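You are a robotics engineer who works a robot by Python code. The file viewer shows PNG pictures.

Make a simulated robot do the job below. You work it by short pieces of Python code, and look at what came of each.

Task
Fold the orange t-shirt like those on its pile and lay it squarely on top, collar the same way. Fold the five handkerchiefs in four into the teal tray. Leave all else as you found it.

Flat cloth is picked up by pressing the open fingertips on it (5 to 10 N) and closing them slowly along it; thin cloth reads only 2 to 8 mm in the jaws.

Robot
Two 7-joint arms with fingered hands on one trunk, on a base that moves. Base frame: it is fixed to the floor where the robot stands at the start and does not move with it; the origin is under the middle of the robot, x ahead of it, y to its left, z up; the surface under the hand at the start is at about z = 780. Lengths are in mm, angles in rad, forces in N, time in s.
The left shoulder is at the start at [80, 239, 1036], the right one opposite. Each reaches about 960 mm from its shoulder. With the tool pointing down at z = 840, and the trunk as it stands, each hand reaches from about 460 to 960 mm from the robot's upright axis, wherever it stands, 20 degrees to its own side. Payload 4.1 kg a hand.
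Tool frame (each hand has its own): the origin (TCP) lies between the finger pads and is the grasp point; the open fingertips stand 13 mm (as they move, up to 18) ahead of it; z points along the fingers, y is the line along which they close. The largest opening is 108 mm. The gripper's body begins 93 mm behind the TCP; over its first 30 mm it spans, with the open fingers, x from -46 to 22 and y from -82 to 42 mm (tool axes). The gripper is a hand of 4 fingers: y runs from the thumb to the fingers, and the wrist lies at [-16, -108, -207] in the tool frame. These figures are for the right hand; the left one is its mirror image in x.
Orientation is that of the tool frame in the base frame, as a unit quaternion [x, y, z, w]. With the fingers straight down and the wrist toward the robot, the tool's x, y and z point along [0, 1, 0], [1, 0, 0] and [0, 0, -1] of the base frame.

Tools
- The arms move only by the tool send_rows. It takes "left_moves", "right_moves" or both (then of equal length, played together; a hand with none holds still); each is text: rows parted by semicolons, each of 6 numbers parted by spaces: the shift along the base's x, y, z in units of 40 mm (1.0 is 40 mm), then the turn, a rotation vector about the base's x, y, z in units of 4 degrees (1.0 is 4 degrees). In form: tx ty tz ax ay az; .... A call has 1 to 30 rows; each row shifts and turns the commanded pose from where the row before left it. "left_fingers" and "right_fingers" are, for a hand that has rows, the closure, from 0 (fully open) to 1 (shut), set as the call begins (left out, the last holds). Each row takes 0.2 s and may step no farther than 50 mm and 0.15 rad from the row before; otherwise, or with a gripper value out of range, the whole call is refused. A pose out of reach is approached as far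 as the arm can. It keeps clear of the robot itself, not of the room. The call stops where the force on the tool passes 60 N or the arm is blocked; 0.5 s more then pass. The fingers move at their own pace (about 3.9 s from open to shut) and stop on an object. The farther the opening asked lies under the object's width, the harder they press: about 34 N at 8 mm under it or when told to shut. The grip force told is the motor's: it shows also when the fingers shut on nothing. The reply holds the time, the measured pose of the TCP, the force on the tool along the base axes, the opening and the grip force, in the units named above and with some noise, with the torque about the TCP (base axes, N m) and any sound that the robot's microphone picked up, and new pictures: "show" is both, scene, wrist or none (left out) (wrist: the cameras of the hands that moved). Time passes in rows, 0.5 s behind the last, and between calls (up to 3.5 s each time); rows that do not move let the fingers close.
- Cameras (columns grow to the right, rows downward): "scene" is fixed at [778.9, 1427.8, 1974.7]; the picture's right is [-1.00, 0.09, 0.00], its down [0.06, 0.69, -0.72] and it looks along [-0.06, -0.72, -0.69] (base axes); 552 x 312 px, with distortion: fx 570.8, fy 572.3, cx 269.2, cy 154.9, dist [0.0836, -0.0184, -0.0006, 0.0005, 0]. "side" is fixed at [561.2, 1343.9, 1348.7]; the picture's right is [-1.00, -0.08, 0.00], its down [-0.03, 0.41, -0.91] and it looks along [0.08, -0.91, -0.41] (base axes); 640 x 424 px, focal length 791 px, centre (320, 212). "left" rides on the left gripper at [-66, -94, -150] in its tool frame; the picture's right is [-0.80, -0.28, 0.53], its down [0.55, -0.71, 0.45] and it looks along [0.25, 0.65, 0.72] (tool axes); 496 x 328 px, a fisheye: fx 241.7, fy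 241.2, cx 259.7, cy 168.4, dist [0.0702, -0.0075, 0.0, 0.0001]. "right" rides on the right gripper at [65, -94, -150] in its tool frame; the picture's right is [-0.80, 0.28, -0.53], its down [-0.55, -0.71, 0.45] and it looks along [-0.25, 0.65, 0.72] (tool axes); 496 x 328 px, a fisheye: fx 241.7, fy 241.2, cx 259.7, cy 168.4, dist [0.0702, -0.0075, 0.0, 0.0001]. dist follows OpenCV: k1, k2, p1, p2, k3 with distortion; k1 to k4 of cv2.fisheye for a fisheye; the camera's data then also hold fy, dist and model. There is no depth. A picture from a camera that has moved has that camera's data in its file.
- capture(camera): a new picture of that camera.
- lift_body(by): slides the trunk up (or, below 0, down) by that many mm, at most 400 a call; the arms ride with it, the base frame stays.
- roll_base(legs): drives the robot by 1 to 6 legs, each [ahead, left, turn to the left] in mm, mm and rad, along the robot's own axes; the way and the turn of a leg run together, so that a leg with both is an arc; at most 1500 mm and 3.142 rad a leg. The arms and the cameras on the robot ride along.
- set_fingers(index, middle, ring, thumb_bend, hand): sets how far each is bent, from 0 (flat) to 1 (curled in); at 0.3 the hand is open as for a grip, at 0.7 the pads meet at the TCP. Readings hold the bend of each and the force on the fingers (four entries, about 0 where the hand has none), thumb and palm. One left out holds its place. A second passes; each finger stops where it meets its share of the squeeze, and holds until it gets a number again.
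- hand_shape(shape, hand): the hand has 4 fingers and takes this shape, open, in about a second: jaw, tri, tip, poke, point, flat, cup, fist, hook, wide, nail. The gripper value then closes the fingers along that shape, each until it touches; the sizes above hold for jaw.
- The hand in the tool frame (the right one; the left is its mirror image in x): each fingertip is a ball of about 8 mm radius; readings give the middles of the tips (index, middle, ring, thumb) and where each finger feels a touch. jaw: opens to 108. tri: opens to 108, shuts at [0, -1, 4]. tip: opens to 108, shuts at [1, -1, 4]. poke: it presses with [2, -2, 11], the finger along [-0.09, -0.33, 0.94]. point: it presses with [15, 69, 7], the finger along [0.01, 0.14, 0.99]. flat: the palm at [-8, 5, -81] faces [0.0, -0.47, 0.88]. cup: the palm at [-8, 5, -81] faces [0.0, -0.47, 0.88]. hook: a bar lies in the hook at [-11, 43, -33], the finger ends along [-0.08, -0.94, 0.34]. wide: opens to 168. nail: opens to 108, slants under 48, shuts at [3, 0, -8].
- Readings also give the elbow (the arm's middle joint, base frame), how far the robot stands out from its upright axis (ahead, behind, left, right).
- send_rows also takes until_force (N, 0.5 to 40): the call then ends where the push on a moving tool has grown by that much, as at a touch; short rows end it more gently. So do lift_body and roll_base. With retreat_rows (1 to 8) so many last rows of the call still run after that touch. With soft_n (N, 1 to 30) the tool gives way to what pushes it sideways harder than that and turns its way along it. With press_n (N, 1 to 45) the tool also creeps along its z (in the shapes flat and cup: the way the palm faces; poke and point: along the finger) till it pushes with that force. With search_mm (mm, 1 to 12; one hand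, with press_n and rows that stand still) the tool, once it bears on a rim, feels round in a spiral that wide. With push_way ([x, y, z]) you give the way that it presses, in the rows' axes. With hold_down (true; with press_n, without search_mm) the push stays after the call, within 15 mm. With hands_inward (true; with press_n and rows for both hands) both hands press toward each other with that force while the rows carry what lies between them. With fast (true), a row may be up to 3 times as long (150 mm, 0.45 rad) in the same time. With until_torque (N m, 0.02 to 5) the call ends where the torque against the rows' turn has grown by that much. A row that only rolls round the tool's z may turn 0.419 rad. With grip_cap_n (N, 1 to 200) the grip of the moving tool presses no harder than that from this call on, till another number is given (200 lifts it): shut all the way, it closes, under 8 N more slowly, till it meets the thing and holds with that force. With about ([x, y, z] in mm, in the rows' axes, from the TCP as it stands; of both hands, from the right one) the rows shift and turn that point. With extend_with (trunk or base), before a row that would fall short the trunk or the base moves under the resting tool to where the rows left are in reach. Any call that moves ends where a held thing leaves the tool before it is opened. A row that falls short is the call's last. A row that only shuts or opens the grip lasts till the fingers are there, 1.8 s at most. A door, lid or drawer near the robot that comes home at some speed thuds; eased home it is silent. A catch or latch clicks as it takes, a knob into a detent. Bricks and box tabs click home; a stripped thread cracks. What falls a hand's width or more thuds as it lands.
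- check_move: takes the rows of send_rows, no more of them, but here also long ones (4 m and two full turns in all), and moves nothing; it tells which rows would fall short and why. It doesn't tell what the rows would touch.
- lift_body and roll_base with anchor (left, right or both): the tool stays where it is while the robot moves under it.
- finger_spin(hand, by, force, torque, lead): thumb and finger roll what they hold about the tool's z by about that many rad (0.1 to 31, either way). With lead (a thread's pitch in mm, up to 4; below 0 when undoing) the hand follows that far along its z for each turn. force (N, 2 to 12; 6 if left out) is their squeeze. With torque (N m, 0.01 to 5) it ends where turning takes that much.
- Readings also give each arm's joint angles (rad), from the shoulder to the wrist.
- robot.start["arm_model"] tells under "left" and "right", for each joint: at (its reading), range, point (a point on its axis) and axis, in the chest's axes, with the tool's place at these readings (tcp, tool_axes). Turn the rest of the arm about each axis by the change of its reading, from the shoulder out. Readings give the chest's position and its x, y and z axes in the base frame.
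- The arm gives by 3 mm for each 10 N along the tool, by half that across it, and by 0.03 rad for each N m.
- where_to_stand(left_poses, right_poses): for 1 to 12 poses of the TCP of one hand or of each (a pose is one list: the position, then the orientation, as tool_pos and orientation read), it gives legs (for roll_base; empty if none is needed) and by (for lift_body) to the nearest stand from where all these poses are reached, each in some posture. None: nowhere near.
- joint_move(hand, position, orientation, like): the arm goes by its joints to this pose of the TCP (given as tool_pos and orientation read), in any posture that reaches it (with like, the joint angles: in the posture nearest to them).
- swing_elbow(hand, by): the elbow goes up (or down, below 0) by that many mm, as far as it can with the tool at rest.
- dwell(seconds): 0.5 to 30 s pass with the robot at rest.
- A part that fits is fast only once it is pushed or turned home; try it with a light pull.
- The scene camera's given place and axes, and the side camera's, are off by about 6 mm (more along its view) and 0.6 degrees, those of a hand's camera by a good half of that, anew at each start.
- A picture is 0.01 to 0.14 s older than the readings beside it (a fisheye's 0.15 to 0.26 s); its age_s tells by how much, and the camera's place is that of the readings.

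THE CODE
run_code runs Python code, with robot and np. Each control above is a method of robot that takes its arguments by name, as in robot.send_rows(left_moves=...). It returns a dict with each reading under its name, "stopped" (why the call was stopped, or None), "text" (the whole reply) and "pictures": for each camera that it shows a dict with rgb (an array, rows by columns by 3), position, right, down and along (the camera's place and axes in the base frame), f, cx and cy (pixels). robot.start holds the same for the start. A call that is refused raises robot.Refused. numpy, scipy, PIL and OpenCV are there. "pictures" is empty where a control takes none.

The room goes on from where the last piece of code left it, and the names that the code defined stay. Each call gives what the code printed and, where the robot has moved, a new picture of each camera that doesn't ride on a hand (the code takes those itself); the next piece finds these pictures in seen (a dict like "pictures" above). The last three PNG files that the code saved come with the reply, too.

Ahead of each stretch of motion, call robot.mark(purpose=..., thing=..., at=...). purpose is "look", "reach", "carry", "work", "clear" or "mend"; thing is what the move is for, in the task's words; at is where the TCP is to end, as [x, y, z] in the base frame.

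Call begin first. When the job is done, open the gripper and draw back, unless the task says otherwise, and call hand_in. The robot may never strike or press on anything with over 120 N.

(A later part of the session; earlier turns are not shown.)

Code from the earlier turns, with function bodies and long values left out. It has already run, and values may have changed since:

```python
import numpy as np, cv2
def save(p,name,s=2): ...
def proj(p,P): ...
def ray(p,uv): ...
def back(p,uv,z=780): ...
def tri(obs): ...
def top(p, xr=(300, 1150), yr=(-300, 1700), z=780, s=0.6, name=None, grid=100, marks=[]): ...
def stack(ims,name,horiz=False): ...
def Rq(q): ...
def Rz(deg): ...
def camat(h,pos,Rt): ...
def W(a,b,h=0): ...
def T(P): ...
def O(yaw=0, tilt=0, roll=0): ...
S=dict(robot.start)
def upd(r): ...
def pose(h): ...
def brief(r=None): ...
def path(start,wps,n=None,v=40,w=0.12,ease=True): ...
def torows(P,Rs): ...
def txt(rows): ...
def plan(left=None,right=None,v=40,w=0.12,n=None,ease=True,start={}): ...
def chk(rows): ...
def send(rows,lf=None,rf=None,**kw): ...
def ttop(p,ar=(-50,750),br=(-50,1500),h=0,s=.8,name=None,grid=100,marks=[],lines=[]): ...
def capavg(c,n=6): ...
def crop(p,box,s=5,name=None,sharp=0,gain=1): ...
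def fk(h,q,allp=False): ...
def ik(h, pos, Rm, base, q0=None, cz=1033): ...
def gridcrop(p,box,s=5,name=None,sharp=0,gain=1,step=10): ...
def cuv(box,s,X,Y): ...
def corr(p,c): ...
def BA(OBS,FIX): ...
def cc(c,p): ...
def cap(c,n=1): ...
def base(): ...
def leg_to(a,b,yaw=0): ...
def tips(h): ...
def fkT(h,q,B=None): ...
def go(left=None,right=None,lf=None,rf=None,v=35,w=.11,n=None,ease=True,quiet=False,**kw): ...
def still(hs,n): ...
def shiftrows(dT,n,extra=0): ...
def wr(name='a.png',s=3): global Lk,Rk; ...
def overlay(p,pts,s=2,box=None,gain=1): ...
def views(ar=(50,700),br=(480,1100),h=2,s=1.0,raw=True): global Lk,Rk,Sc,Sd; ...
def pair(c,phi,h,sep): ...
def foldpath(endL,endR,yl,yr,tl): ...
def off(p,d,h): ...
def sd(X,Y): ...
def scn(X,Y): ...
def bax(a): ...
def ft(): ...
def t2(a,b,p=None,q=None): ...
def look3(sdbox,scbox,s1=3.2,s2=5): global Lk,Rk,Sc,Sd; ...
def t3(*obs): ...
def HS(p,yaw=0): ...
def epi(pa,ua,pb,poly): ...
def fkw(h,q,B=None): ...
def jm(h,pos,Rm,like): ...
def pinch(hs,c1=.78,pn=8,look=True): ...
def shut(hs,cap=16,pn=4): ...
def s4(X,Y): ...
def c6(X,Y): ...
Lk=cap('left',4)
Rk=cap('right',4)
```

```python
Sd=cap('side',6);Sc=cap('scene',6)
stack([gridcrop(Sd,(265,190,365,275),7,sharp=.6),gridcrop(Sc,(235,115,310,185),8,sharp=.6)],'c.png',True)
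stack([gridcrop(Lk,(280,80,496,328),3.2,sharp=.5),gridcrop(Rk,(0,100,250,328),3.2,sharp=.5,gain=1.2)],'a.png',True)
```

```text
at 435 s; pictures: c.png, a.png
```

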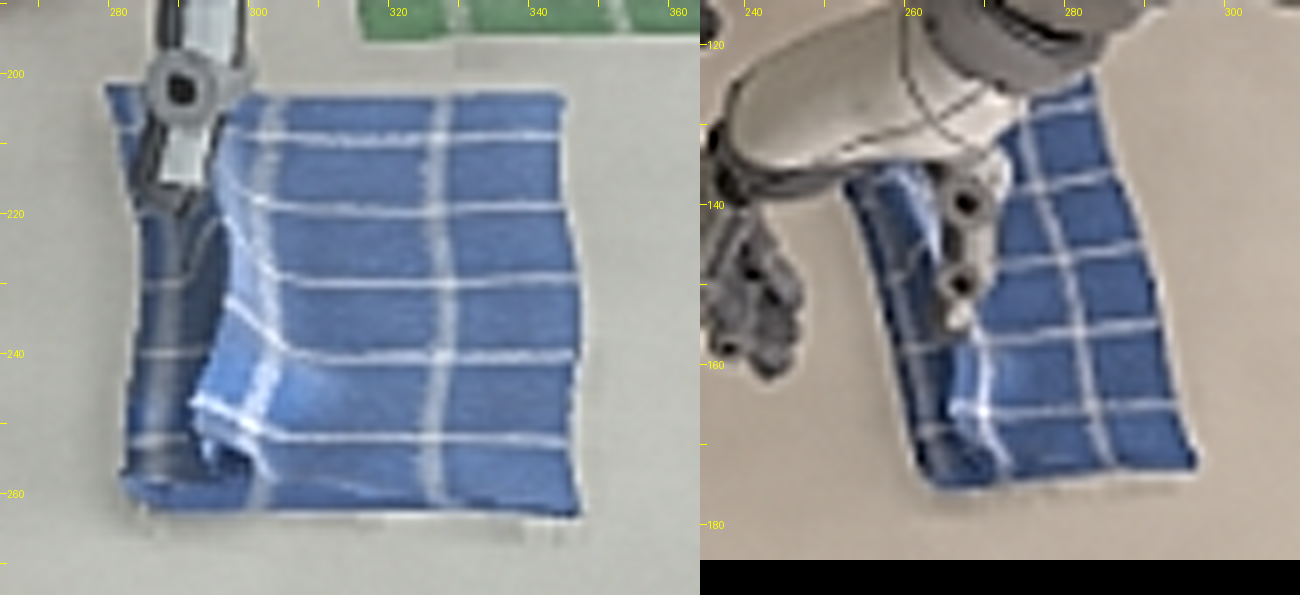

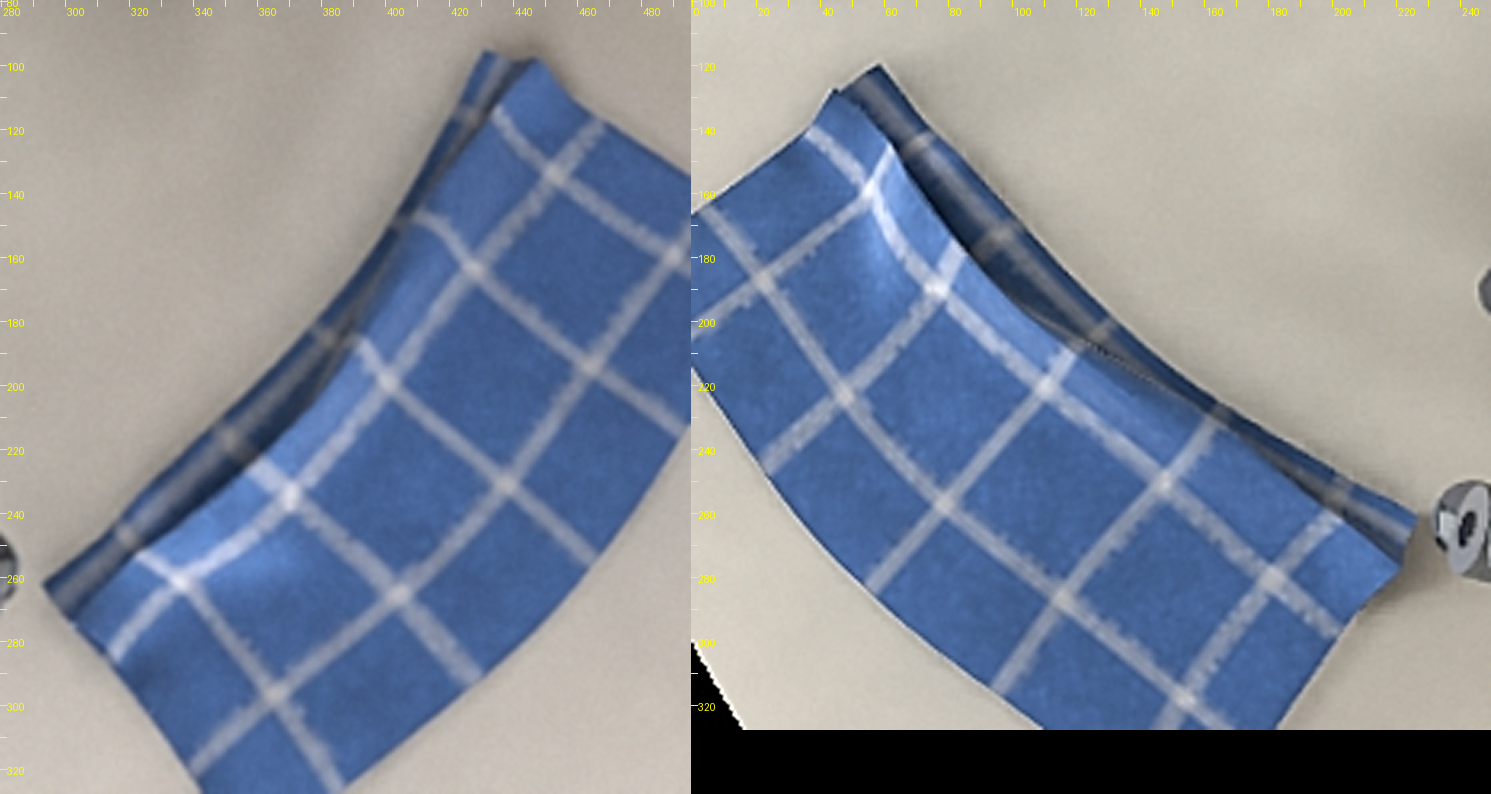

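```python
robot.mark(purpose='reach',thing='blue handkerchief',at=W(274,386,13).tolist())
go(left=[(W(300,410,70),O(-70,-1)),(W(274,386,40),O(-93,-.3)),(W(274,386,15),O(-93,-.3))],
   right=[(W(320,220,150),O(15,0)),(W(300,190,170),O(20,0))],lf=.56,rf=.6)
wr('c.png')
r=send(still(['left'],3),press_n=8); brief(r); ft()
r=send(still(['left'],8),lf=1,press_n=7,grip_cap_n=6); brief(r); ft()
wr('a.png')
```

```text
15 rows
t 439.5 stopped None
  left T [274.3 385.8  15.8] yaw -93.3 z [ 0.    0.01 -1.  ] F [1.5, 1.1, 0.0] open 47.2 grip 0.0 ff [0.0, 0.0, 0.1, 0.1, 0.0, 0.0] elbow [ 43. 699. 345.]
  right T [300.4 190.4 170.7] yaw 19.7 z [ 0.01  0.   -1.  ] F [0.7, 0.1, -0.7] open 44.0 grip 0.0 ff [0.1, 0.0, 0.0, 0.0, 0.1, 0.0] elbow [ -43. -105.  361.]
t 440.6 stopped None
  left T [274.4 385.4  11.7] yaw -93.2 z [ 0. -0. -1.] F [1.1, 0.9, 8.7] open 47.2 grip 0.1 ff [0.1, 0.0, 0.1, 0.0, 0.0, 0.1] elbow [ 43. 698. 340.]
  right T [299.7 190.6 170.6] yaw 19.7 z [ 0.01  0.   -1.  ] F [0.5, 1.0, -0.9] open 44.0 grip 0.1 ff [0.0, 0.0, 0.0, 0.1, 0.0, 0.0] elbow [ -43. -104.  360.]
['left_fingertips: [[-8.8, 30.3, 4.4], [9.5, 31.0, 3.8], [27.8, 31.6, 0.3], [2.6, -31.7, 3.1]]', 'right_fingertips: [[8.8, 27.8, 3.5], [-10.5, 29.4, 3.5], [-28.0, 29.9, 1.7], [-2.6, -29.8, 2.1]]']
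t 444.7 stopped None
  left T [274.7 385.1  12.7] yaw -93.3 z [ 0.    0.01 -1.  ] F [0.9, 0.5, 7.2] open 0.0 grip 5.5 ff [0.1, 0.0, 0.0, 0.0, 0.0, 0.1] elbow [ 43. 697. 341.]
  right T [299.8 190.6 170.7] yaw 19.7 z [ 0.01  0.   -1.  ] F [0.7, 1.0, -0.9] open 44.0 grip 0.0 ff [0.0, 0.0, 0.0, 0.0, 0.0, 0.0] elbow [ -43. -104.  360.]
['left_fingertips: [[-10.2, 2.2, 4.3], [9.7, 3.0, 4.5], [27.6, 0.8, -0.6], [-0.8, -11.5, 3.3]]', 'right_fingertips: [[8.8, 27.8, 3.5], [-10.5, 29.4, 3.5], [-28.0, 29.9, 1.7], [-2.6, -29.8, 2.1]]']
at 445 s; pictures: scene, side, c.png, a.png
```

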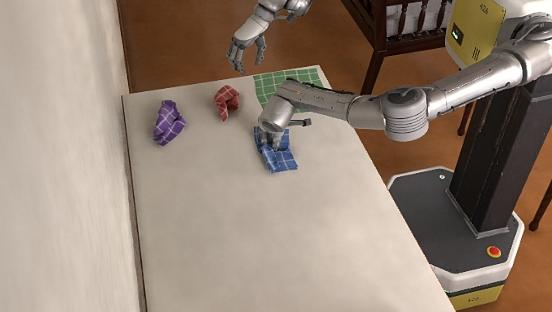

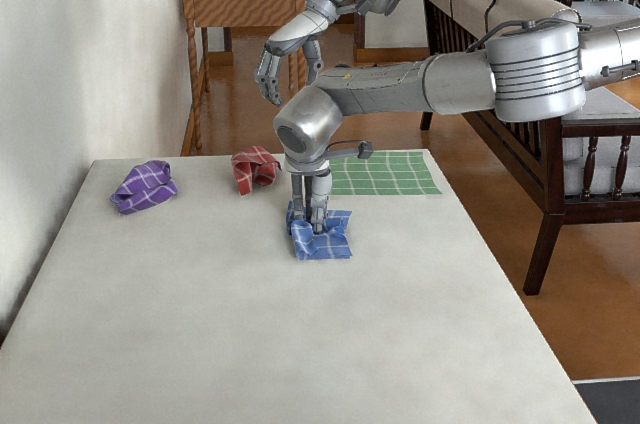

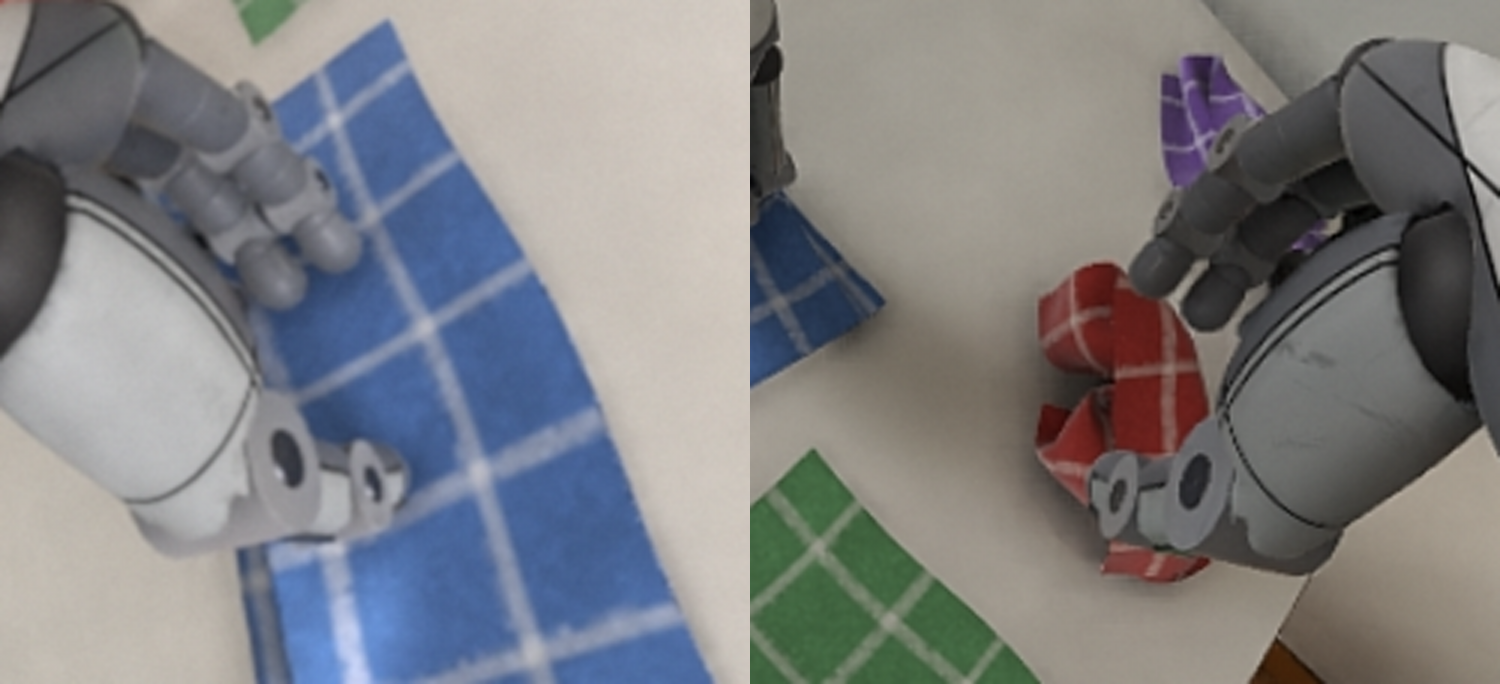

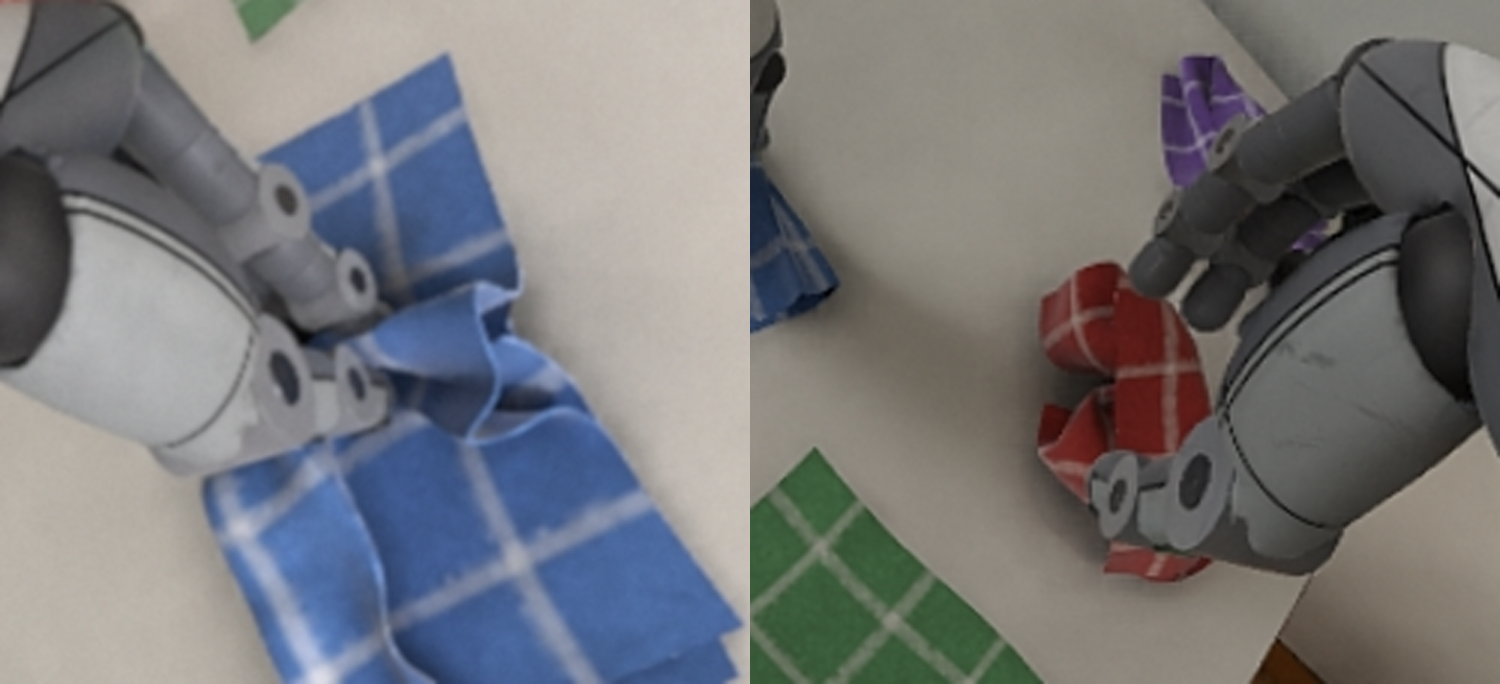

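```python
Sd=cap('side',6);Sc=cap('scene',6)
I1=gridcrop(Sd,(265,190,365,275),7,sharp=.6)
robot.mark(purpose='work',thing='blue handkerchief',at=W(274,386,150).tolist())
go(left=[(W(274,386,150),O(-93,-.3))],lf=1,grip_cap_n=16,n=10)
look3((240,100,400,280),(220,70,330,190),s1=4,s2=6)
I1.save('b.png')
```

```text
10 rows
t 447.2 stopped None
  left T [273.9 386.9 146.6] yaw -93.2 z [-0.01  0.01 -1.  ] F [0.8, 1.2, -0.7] open 0.0 grip 15.8 ff [0.0, 0.0, 0.0, 0.0, 0.1, 0.0] elbow [ 42. 720. 422.]
  right T [300.1 190.6 170.4] yaw 19.7 z [ 0.01  0.   -1.  ] F [0.6, -0.3, -1.1] open 44.0 grip 0.1 ff [0.0, 0.1, 0.0, 0.1, 0.1, 0.1] elbow [ -43. -105.  360.]
at 447 s; pictures: scene, side, a.png, c.png, b.png
```

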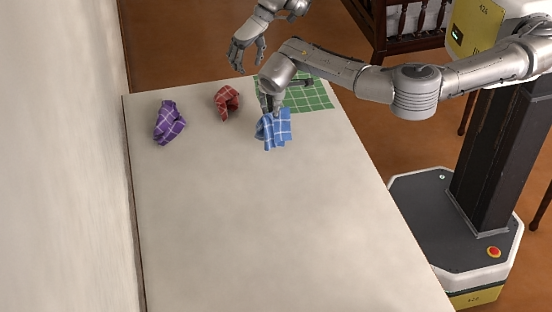

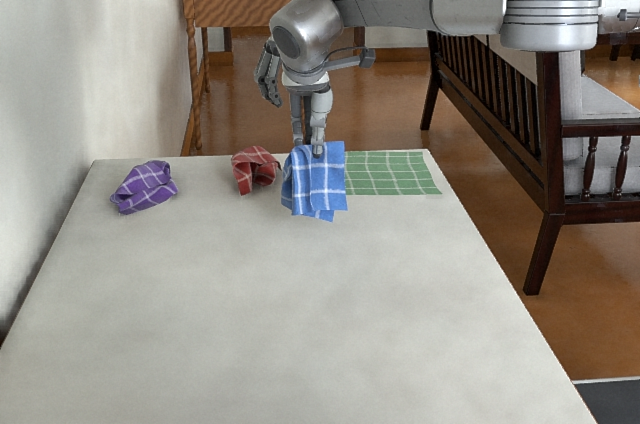

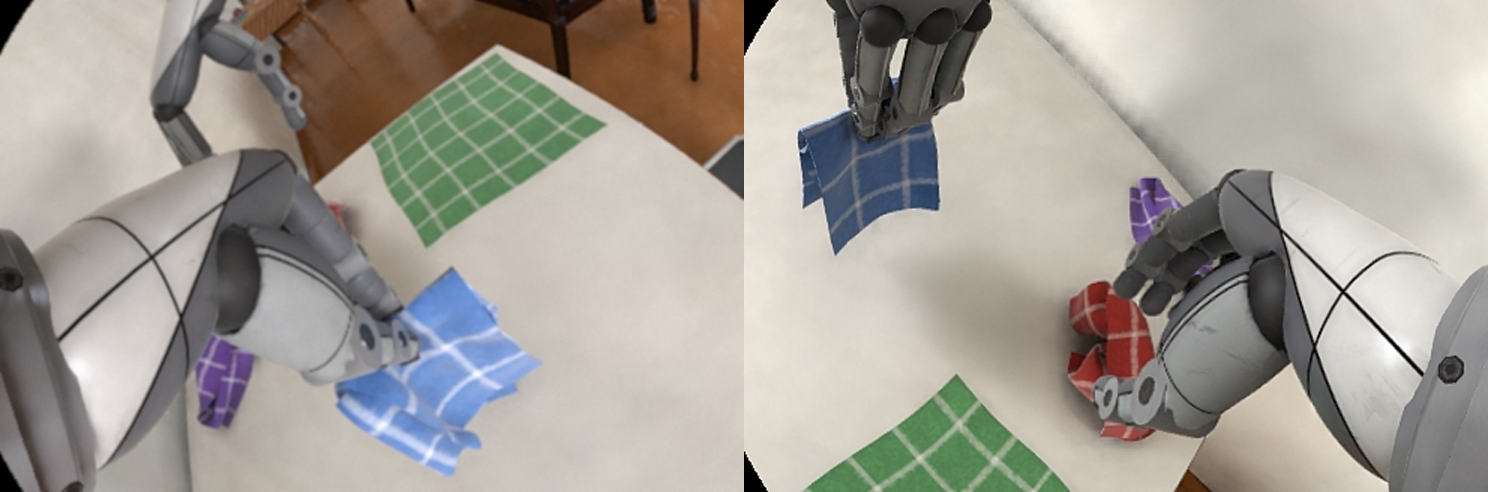

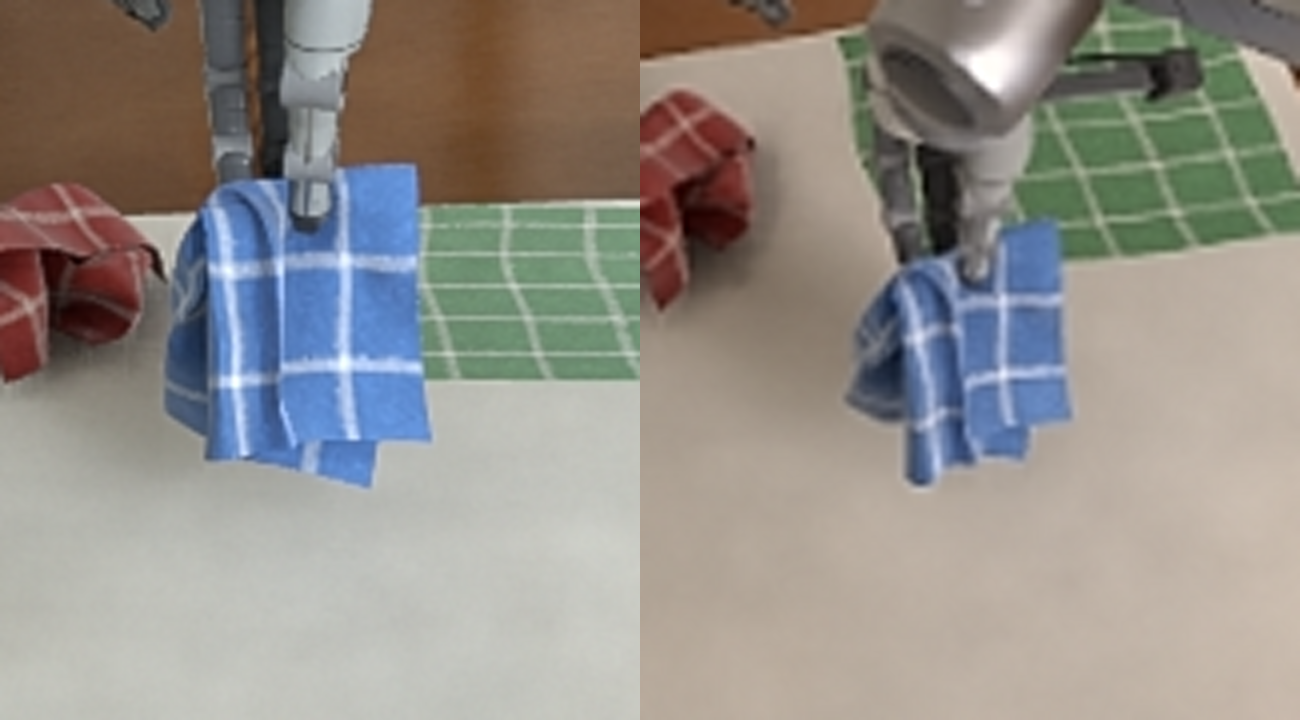

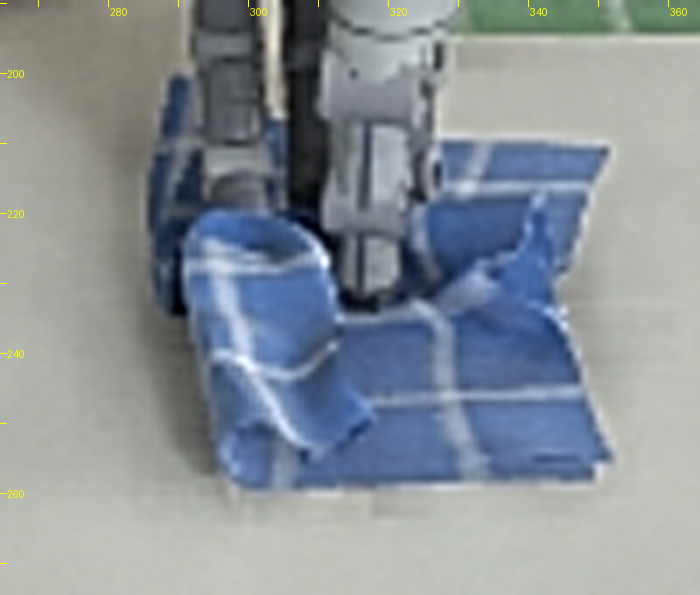

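```python
Lk=cap('left',6);Rk=cap('right',6);Sd=cap('side',10);Sc=cap('scene',10)
stack([gridcrop(Lk,(210,165,375,328),4.6,sharp=.6),gridcrop(Rk,(20,30,160,180),5,sharp=.6,gain=1.6)],'a.png',True)
stack([gridcrop(Sd,(272,130,356,230),8,sharp=.7),gridcrop(Sc,(245,95,302,160),12,sharp=.7)],'c.png',True)
```

```text
at 448 s; pictures: a.png, c.png
```

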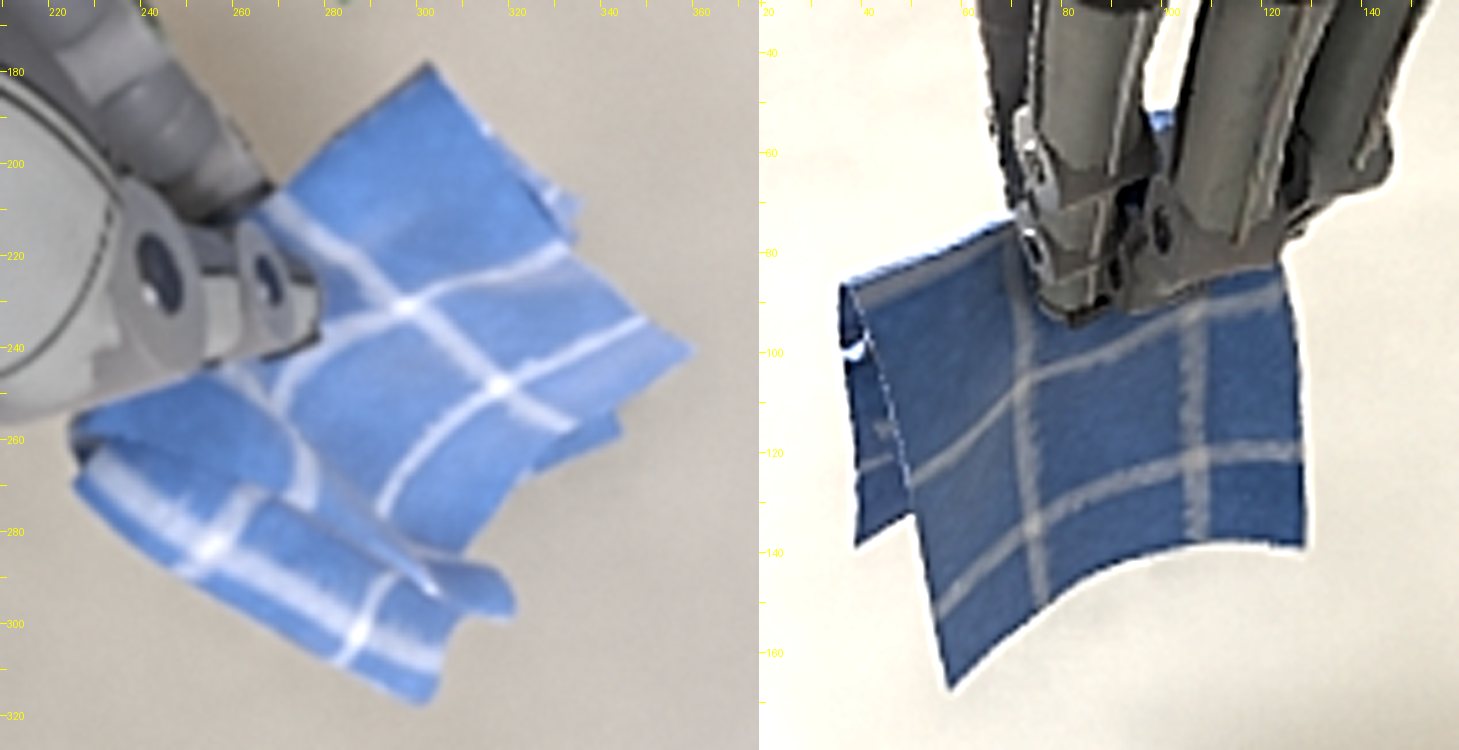

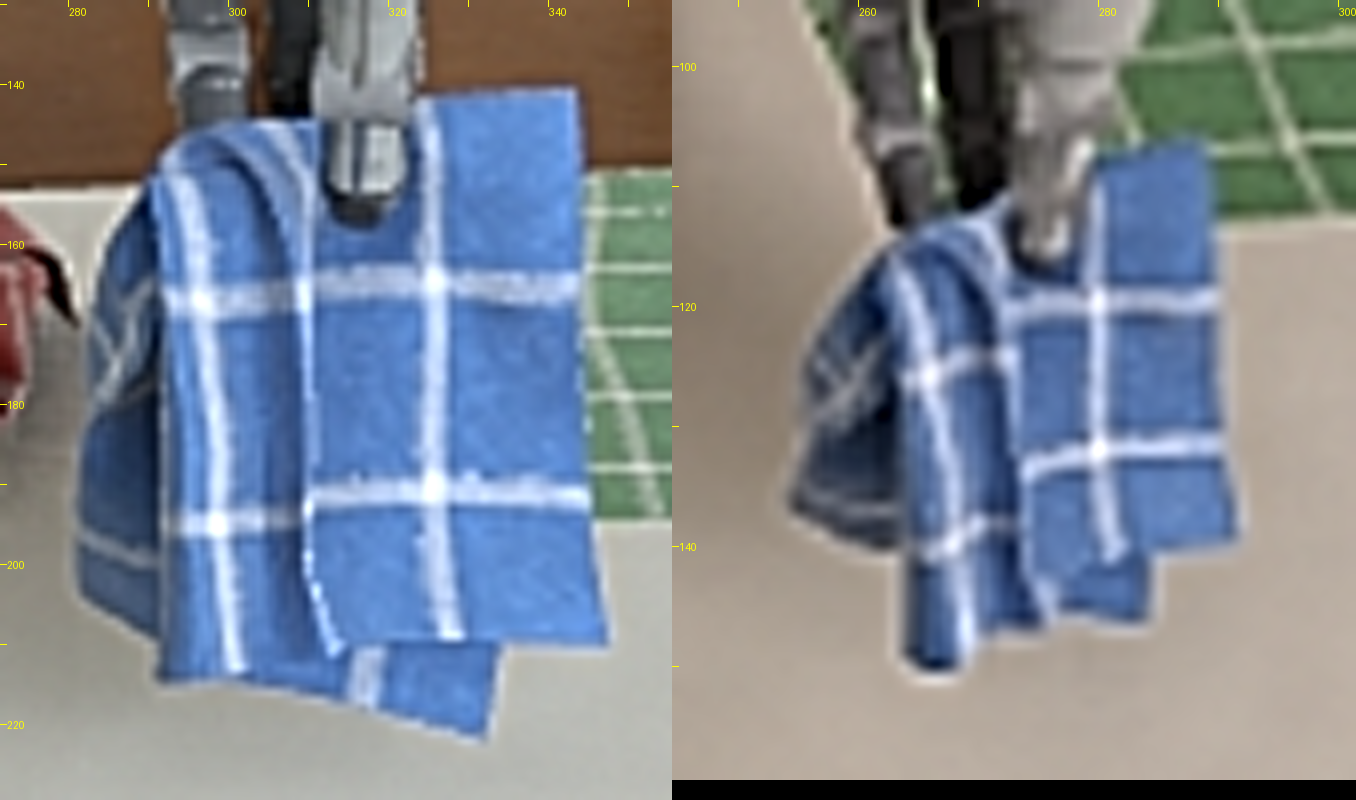

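```python
robot.mark(purpose='carry',thing='blue handkerchief',at=W(385,1206,195).tolist())
go(left=[(W(280,460,175),O(-62,10)),(W(290,540,190),O(-30,10)),(W(296,605,195),O(-6,4))],
   right=[(W(315,280,170),O(22,0)),(W(331,390,160),O(25,0))],v=32,w=.10)
print(np.round(S['left_joints'],2) if 'left_joints' in S else [k for k in S if 'joint' in k])
r=upd(robot.roll_base(legs=[leg_to(-328,985,0)])); brief(r); print(base())
views(ar=(300,700),br=(1000,1400),h=12,s=1.6)
```

```text
18 rows
t 452.9 stopped None
  left T [296.2 605.2 194.1] yaw -5.8 z [ 0.07 -0.01 -1.  ] F [-0.3, 2.1, -1.1] open 0.0 grip 15.9 ff [0.0, 0.0, 0.0, 0.1, 0.0, 0.0] elbow [-54. 881. 470.]
  right T [331.9 390.3 160. ] yaw 25.4 z [-0.   -0.01 -1.  ] F [-0.4, 1.4, -0.7] open 44.0 grip 0.1 ff [0.0, 0.1, 0.1, 0.0, 0.1, 0.0] elbow [ 41.  50. 341.]
['left_joint angles', 'right_joint angles', "left joints allow a turn about the tool's z of", "right joints allow a turn about the tool's z of"]
t 456.9 stopped None
  left T [ 385.9 1190.9  194.8] yaw -6.4 z [ 0.07 -0.01 -1.  ] F [1.1, 1.6, 0.0] open 0.0 grip 15.9 ff [0.0, 0.0, 0.1, 0.1, 0.1, 0.0] elbow [  39. 1471.  470.]
  right T [418.9 975.5 160.1] yaw 24.6 z [-0.   -0.01 -1.  ] F [1.2, 0.0, 0.1] open 44.0 grip 0.0 ff [0.0, 0.0, 0.0, 0.0, 0.0, 0.2] elbow [123. 638. 341.]
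(np.float64(-331.1268838884977), np.float64(981.0603481775694), np.float64(0.0829867377109128))
at 457 s; pictures: scene, side, a.png, b.png
```

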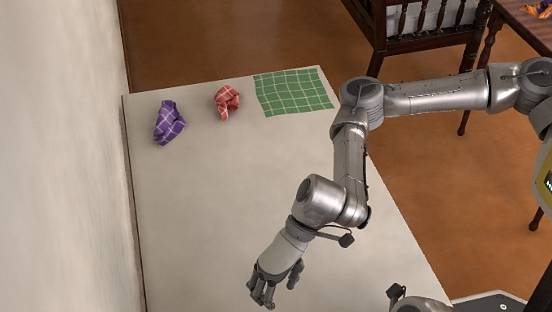

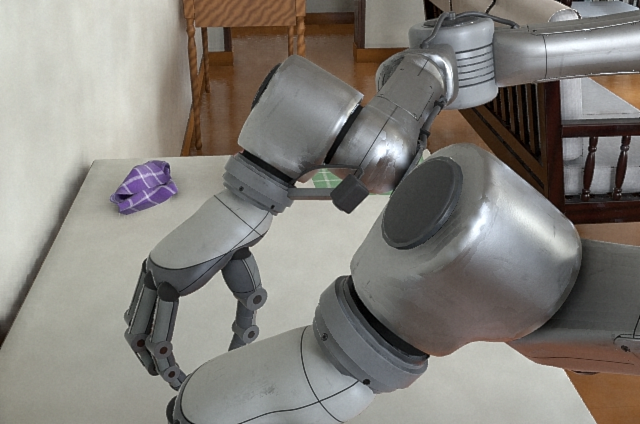

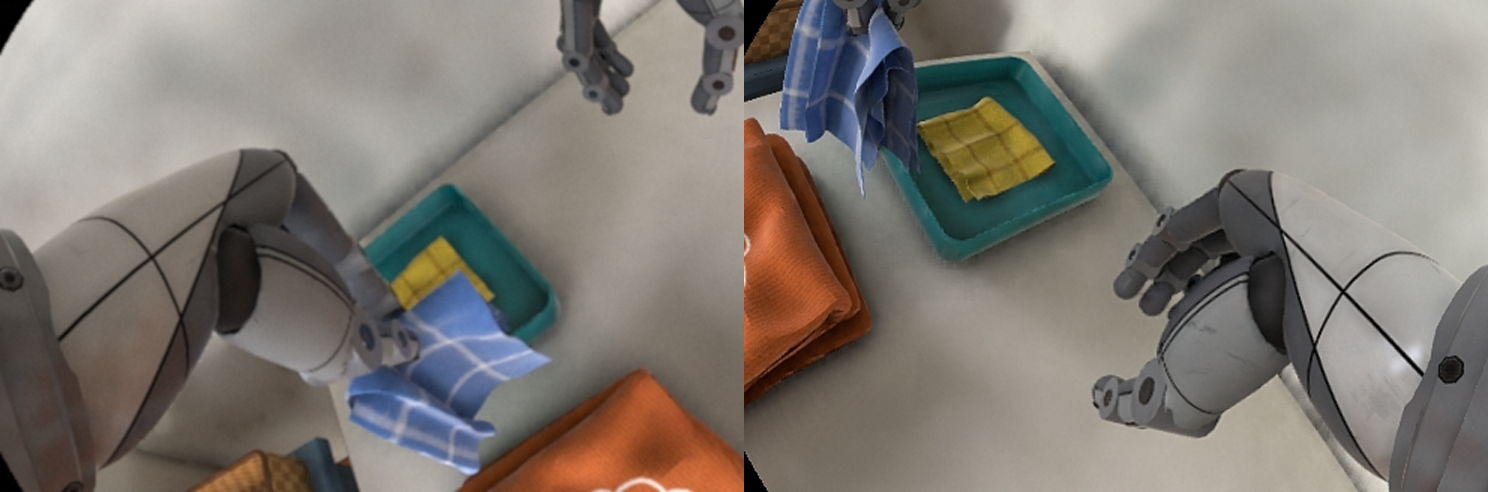

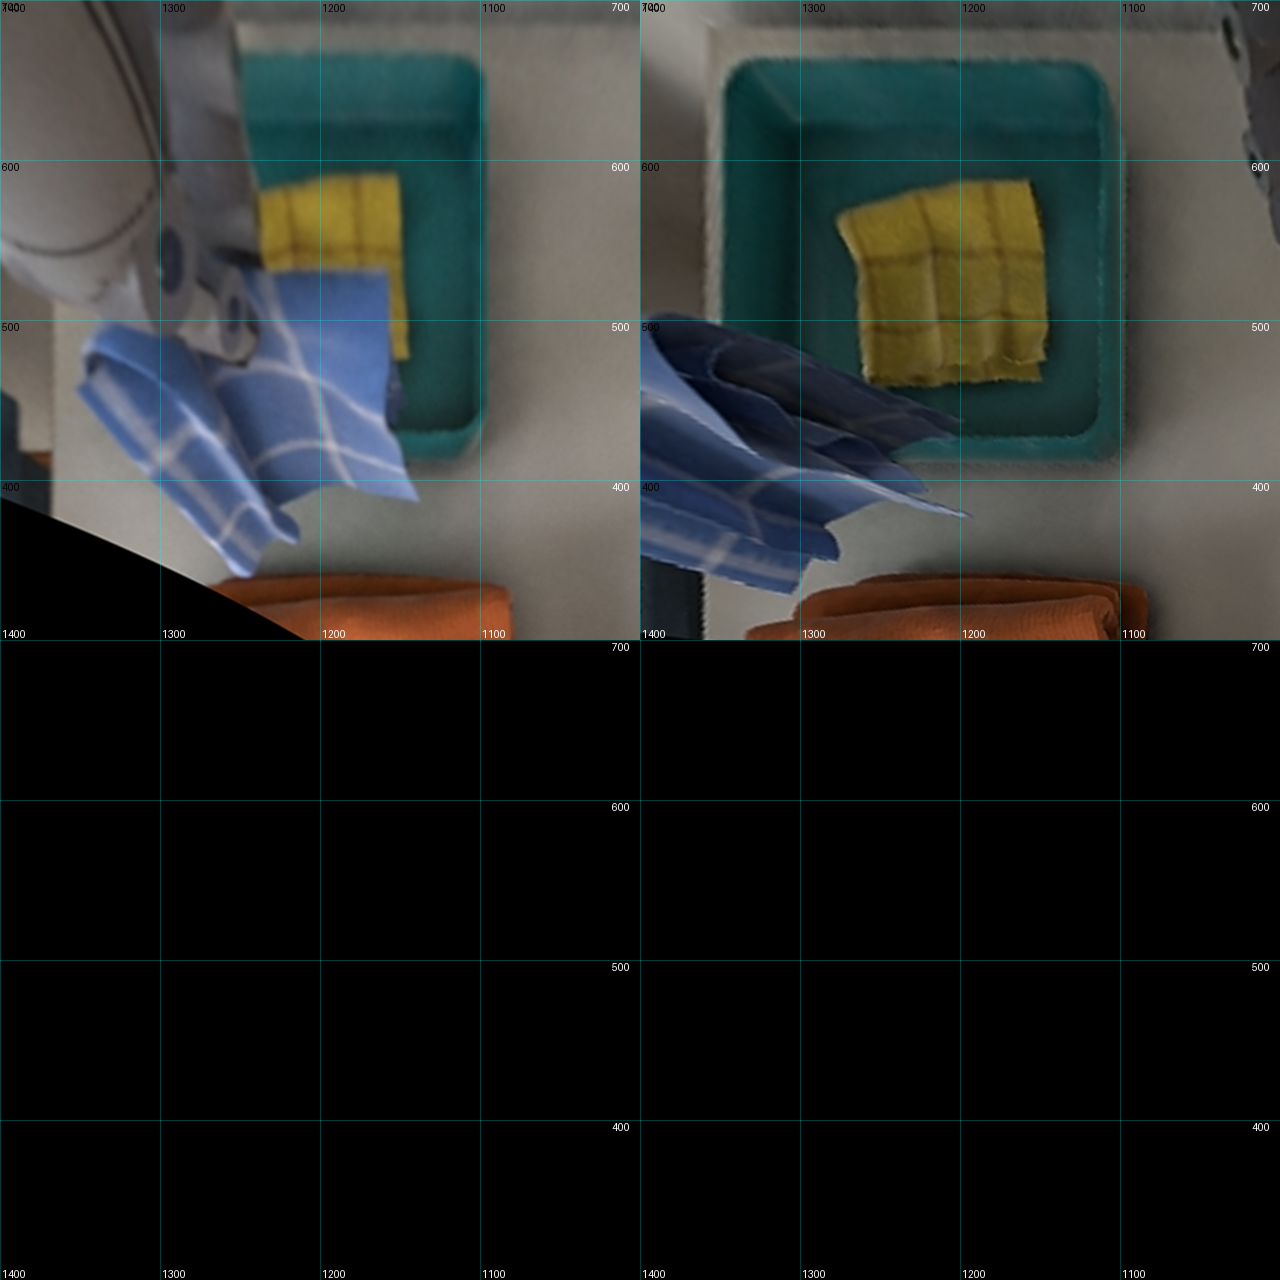

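```python
robot.mark(purpose='carry',thing='blue handkerchief',at=W(553,1204,38).tolist())
go(left=[(W(420,1204,150),O(-6,2)),(W(462,1204,122),O(-6,0)),(W(508,1204,86),O(-6,0)),(W(553,1204,38),O(-6,-3))],v=22)
Lk=cap('left',3);Rk=cap('right',4)
stack([gridcrop(Lk,(150,120,400,328),3,sharp=.5,gain=1.3),gridcrop(Rk,(70,10,260,190),4,sharp=.5,gain=1.6)],'a.png',True)
```

```text
13 rows
t 460.8 stopped None
  left T [ 553.2 1203.6   38.2] yaw -6.4 z [-0.05  0.   -1.  ] F [-0.4, 0.1, -0.2] open 0.0 grip 15.7 ff [0.0, 0.0, 0.0, 0.1, 0.0, 0.1] elbow [ 131. 1307.  350.]
  right T [418.9 975.  160.1] yaw 24.6 z [-0.   -0.01 -1.  ] F [1.3, 0.7, 0.6] open 44.0 grip 0.1 ff [0.0, 0.0, 0.1, 0.1, 0.1, 0.1] elbow [123. 638. 341.]
at 461 s; pictures: scene, side, a.png
```

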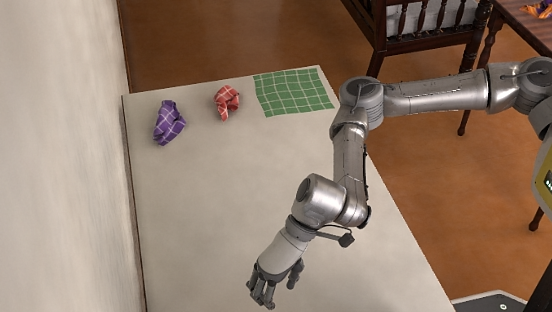

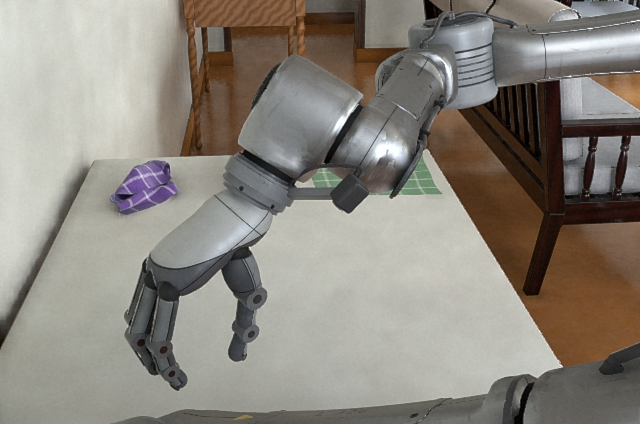

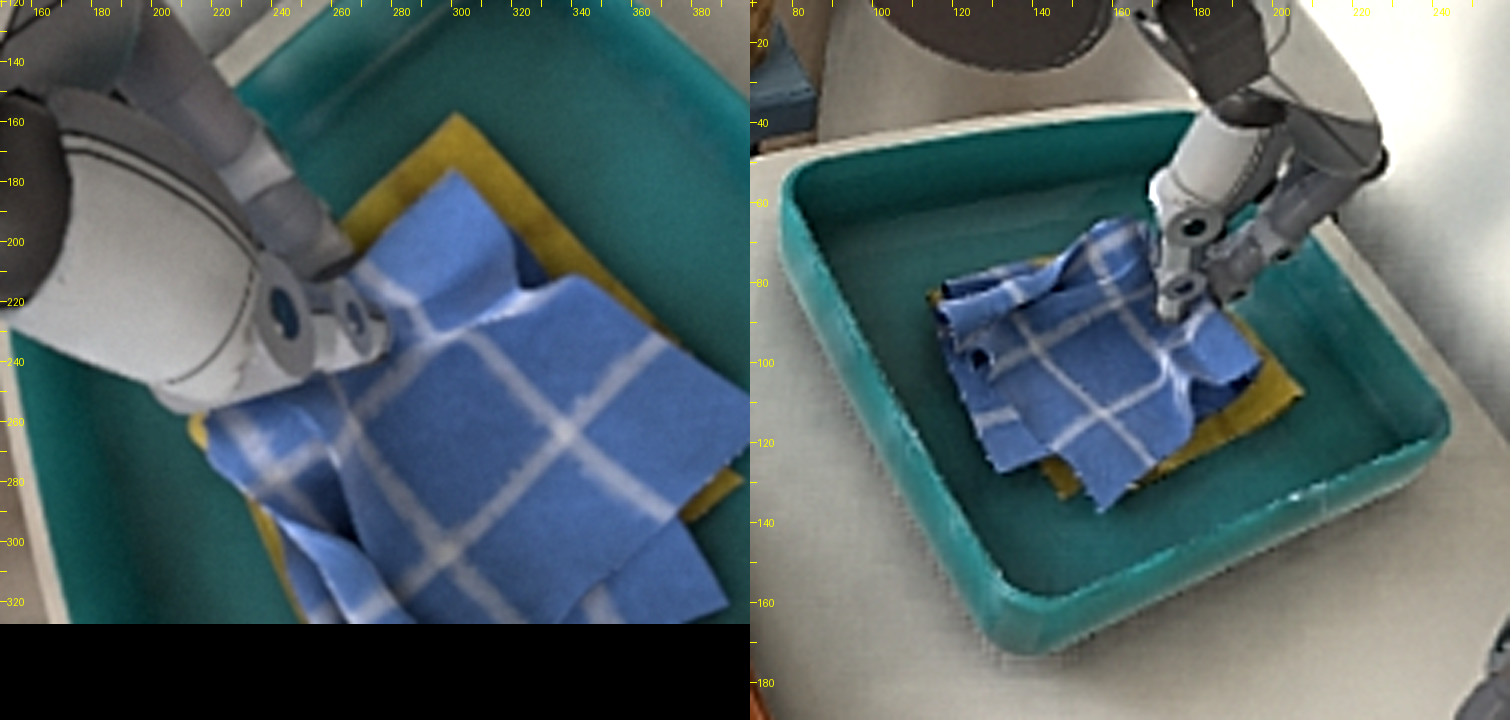

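```python
robot.mark(purpose='clear',thing='blue handkerchief',at=W(545,1215,105).tolist())
go(left=[(W(572,1204,37),O(-6,-3))],lf=.72,n=7,ease=False)
go(left=[(W(576,1206,75),O(-6,-2)),(W(545,1225,105),O(-6,0))],v=28)
Lk=cap('left',3);Rk=cap('right',4)
stack([gridcrop(Lk,(170,120,420,328),3,sharp=.5,gain=1.3),gridcrop(Rk,(70,10,260,190),4,sharp=.5,gain=1.6)],'a.png',True)
stack([ttop(p,ar=(400,650),br=(1080,1330),s=2.8,h=22,grid=50) for p in (Lk,Rk)],'b.png',True)
```

```text
7 rows
t 462.8 stopped None
  left T [ 574.3 1204.2   36.2] yaw -6.0 z [-0.05  0.01 -1.  ] F [-0.5, 0.5, -0.5] open 32.0 grip 0.0 ff [0.0, 0.1, 0.0, 0.0, 0.0, 0.1] elbow [ 138. 1223.  324.]
  right T [418.8 974.9 160.2] yaw 24.6 z [-0.   -0.01 -1.  ] F [0.6, -0.1, 0.4] open 44.0 grip 0.0 ff [0.0, 0.1, 0.1, 0.0, 0.1, 0.0] elbow [123. 638. 341.]
4 rows
t 464.1 stopped None
  left T [ 541.4 1225.3  105.6] yaw -5.6 z [-0.  0. -1.] F [-0.2, 0.2, -1.0] open 32.0 grip 0.0 ff [0.0, 0.0, 0.0, 0.0, 0.0, 0.1] elbow [ 115. 1367.  393.]
  right T [419.4 974.9 159.7] yaw 24.5 z [-0. -0. -1.] F [1.8, -2.4, 1.3] open 44.0 grip 0.1 ff [0.0, 0.0, 0.0, 0.0, 0.0, 0.0] elbow [123. 638. 341.]
at 464 s; pictures: scene, side, a.png, b.png
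```

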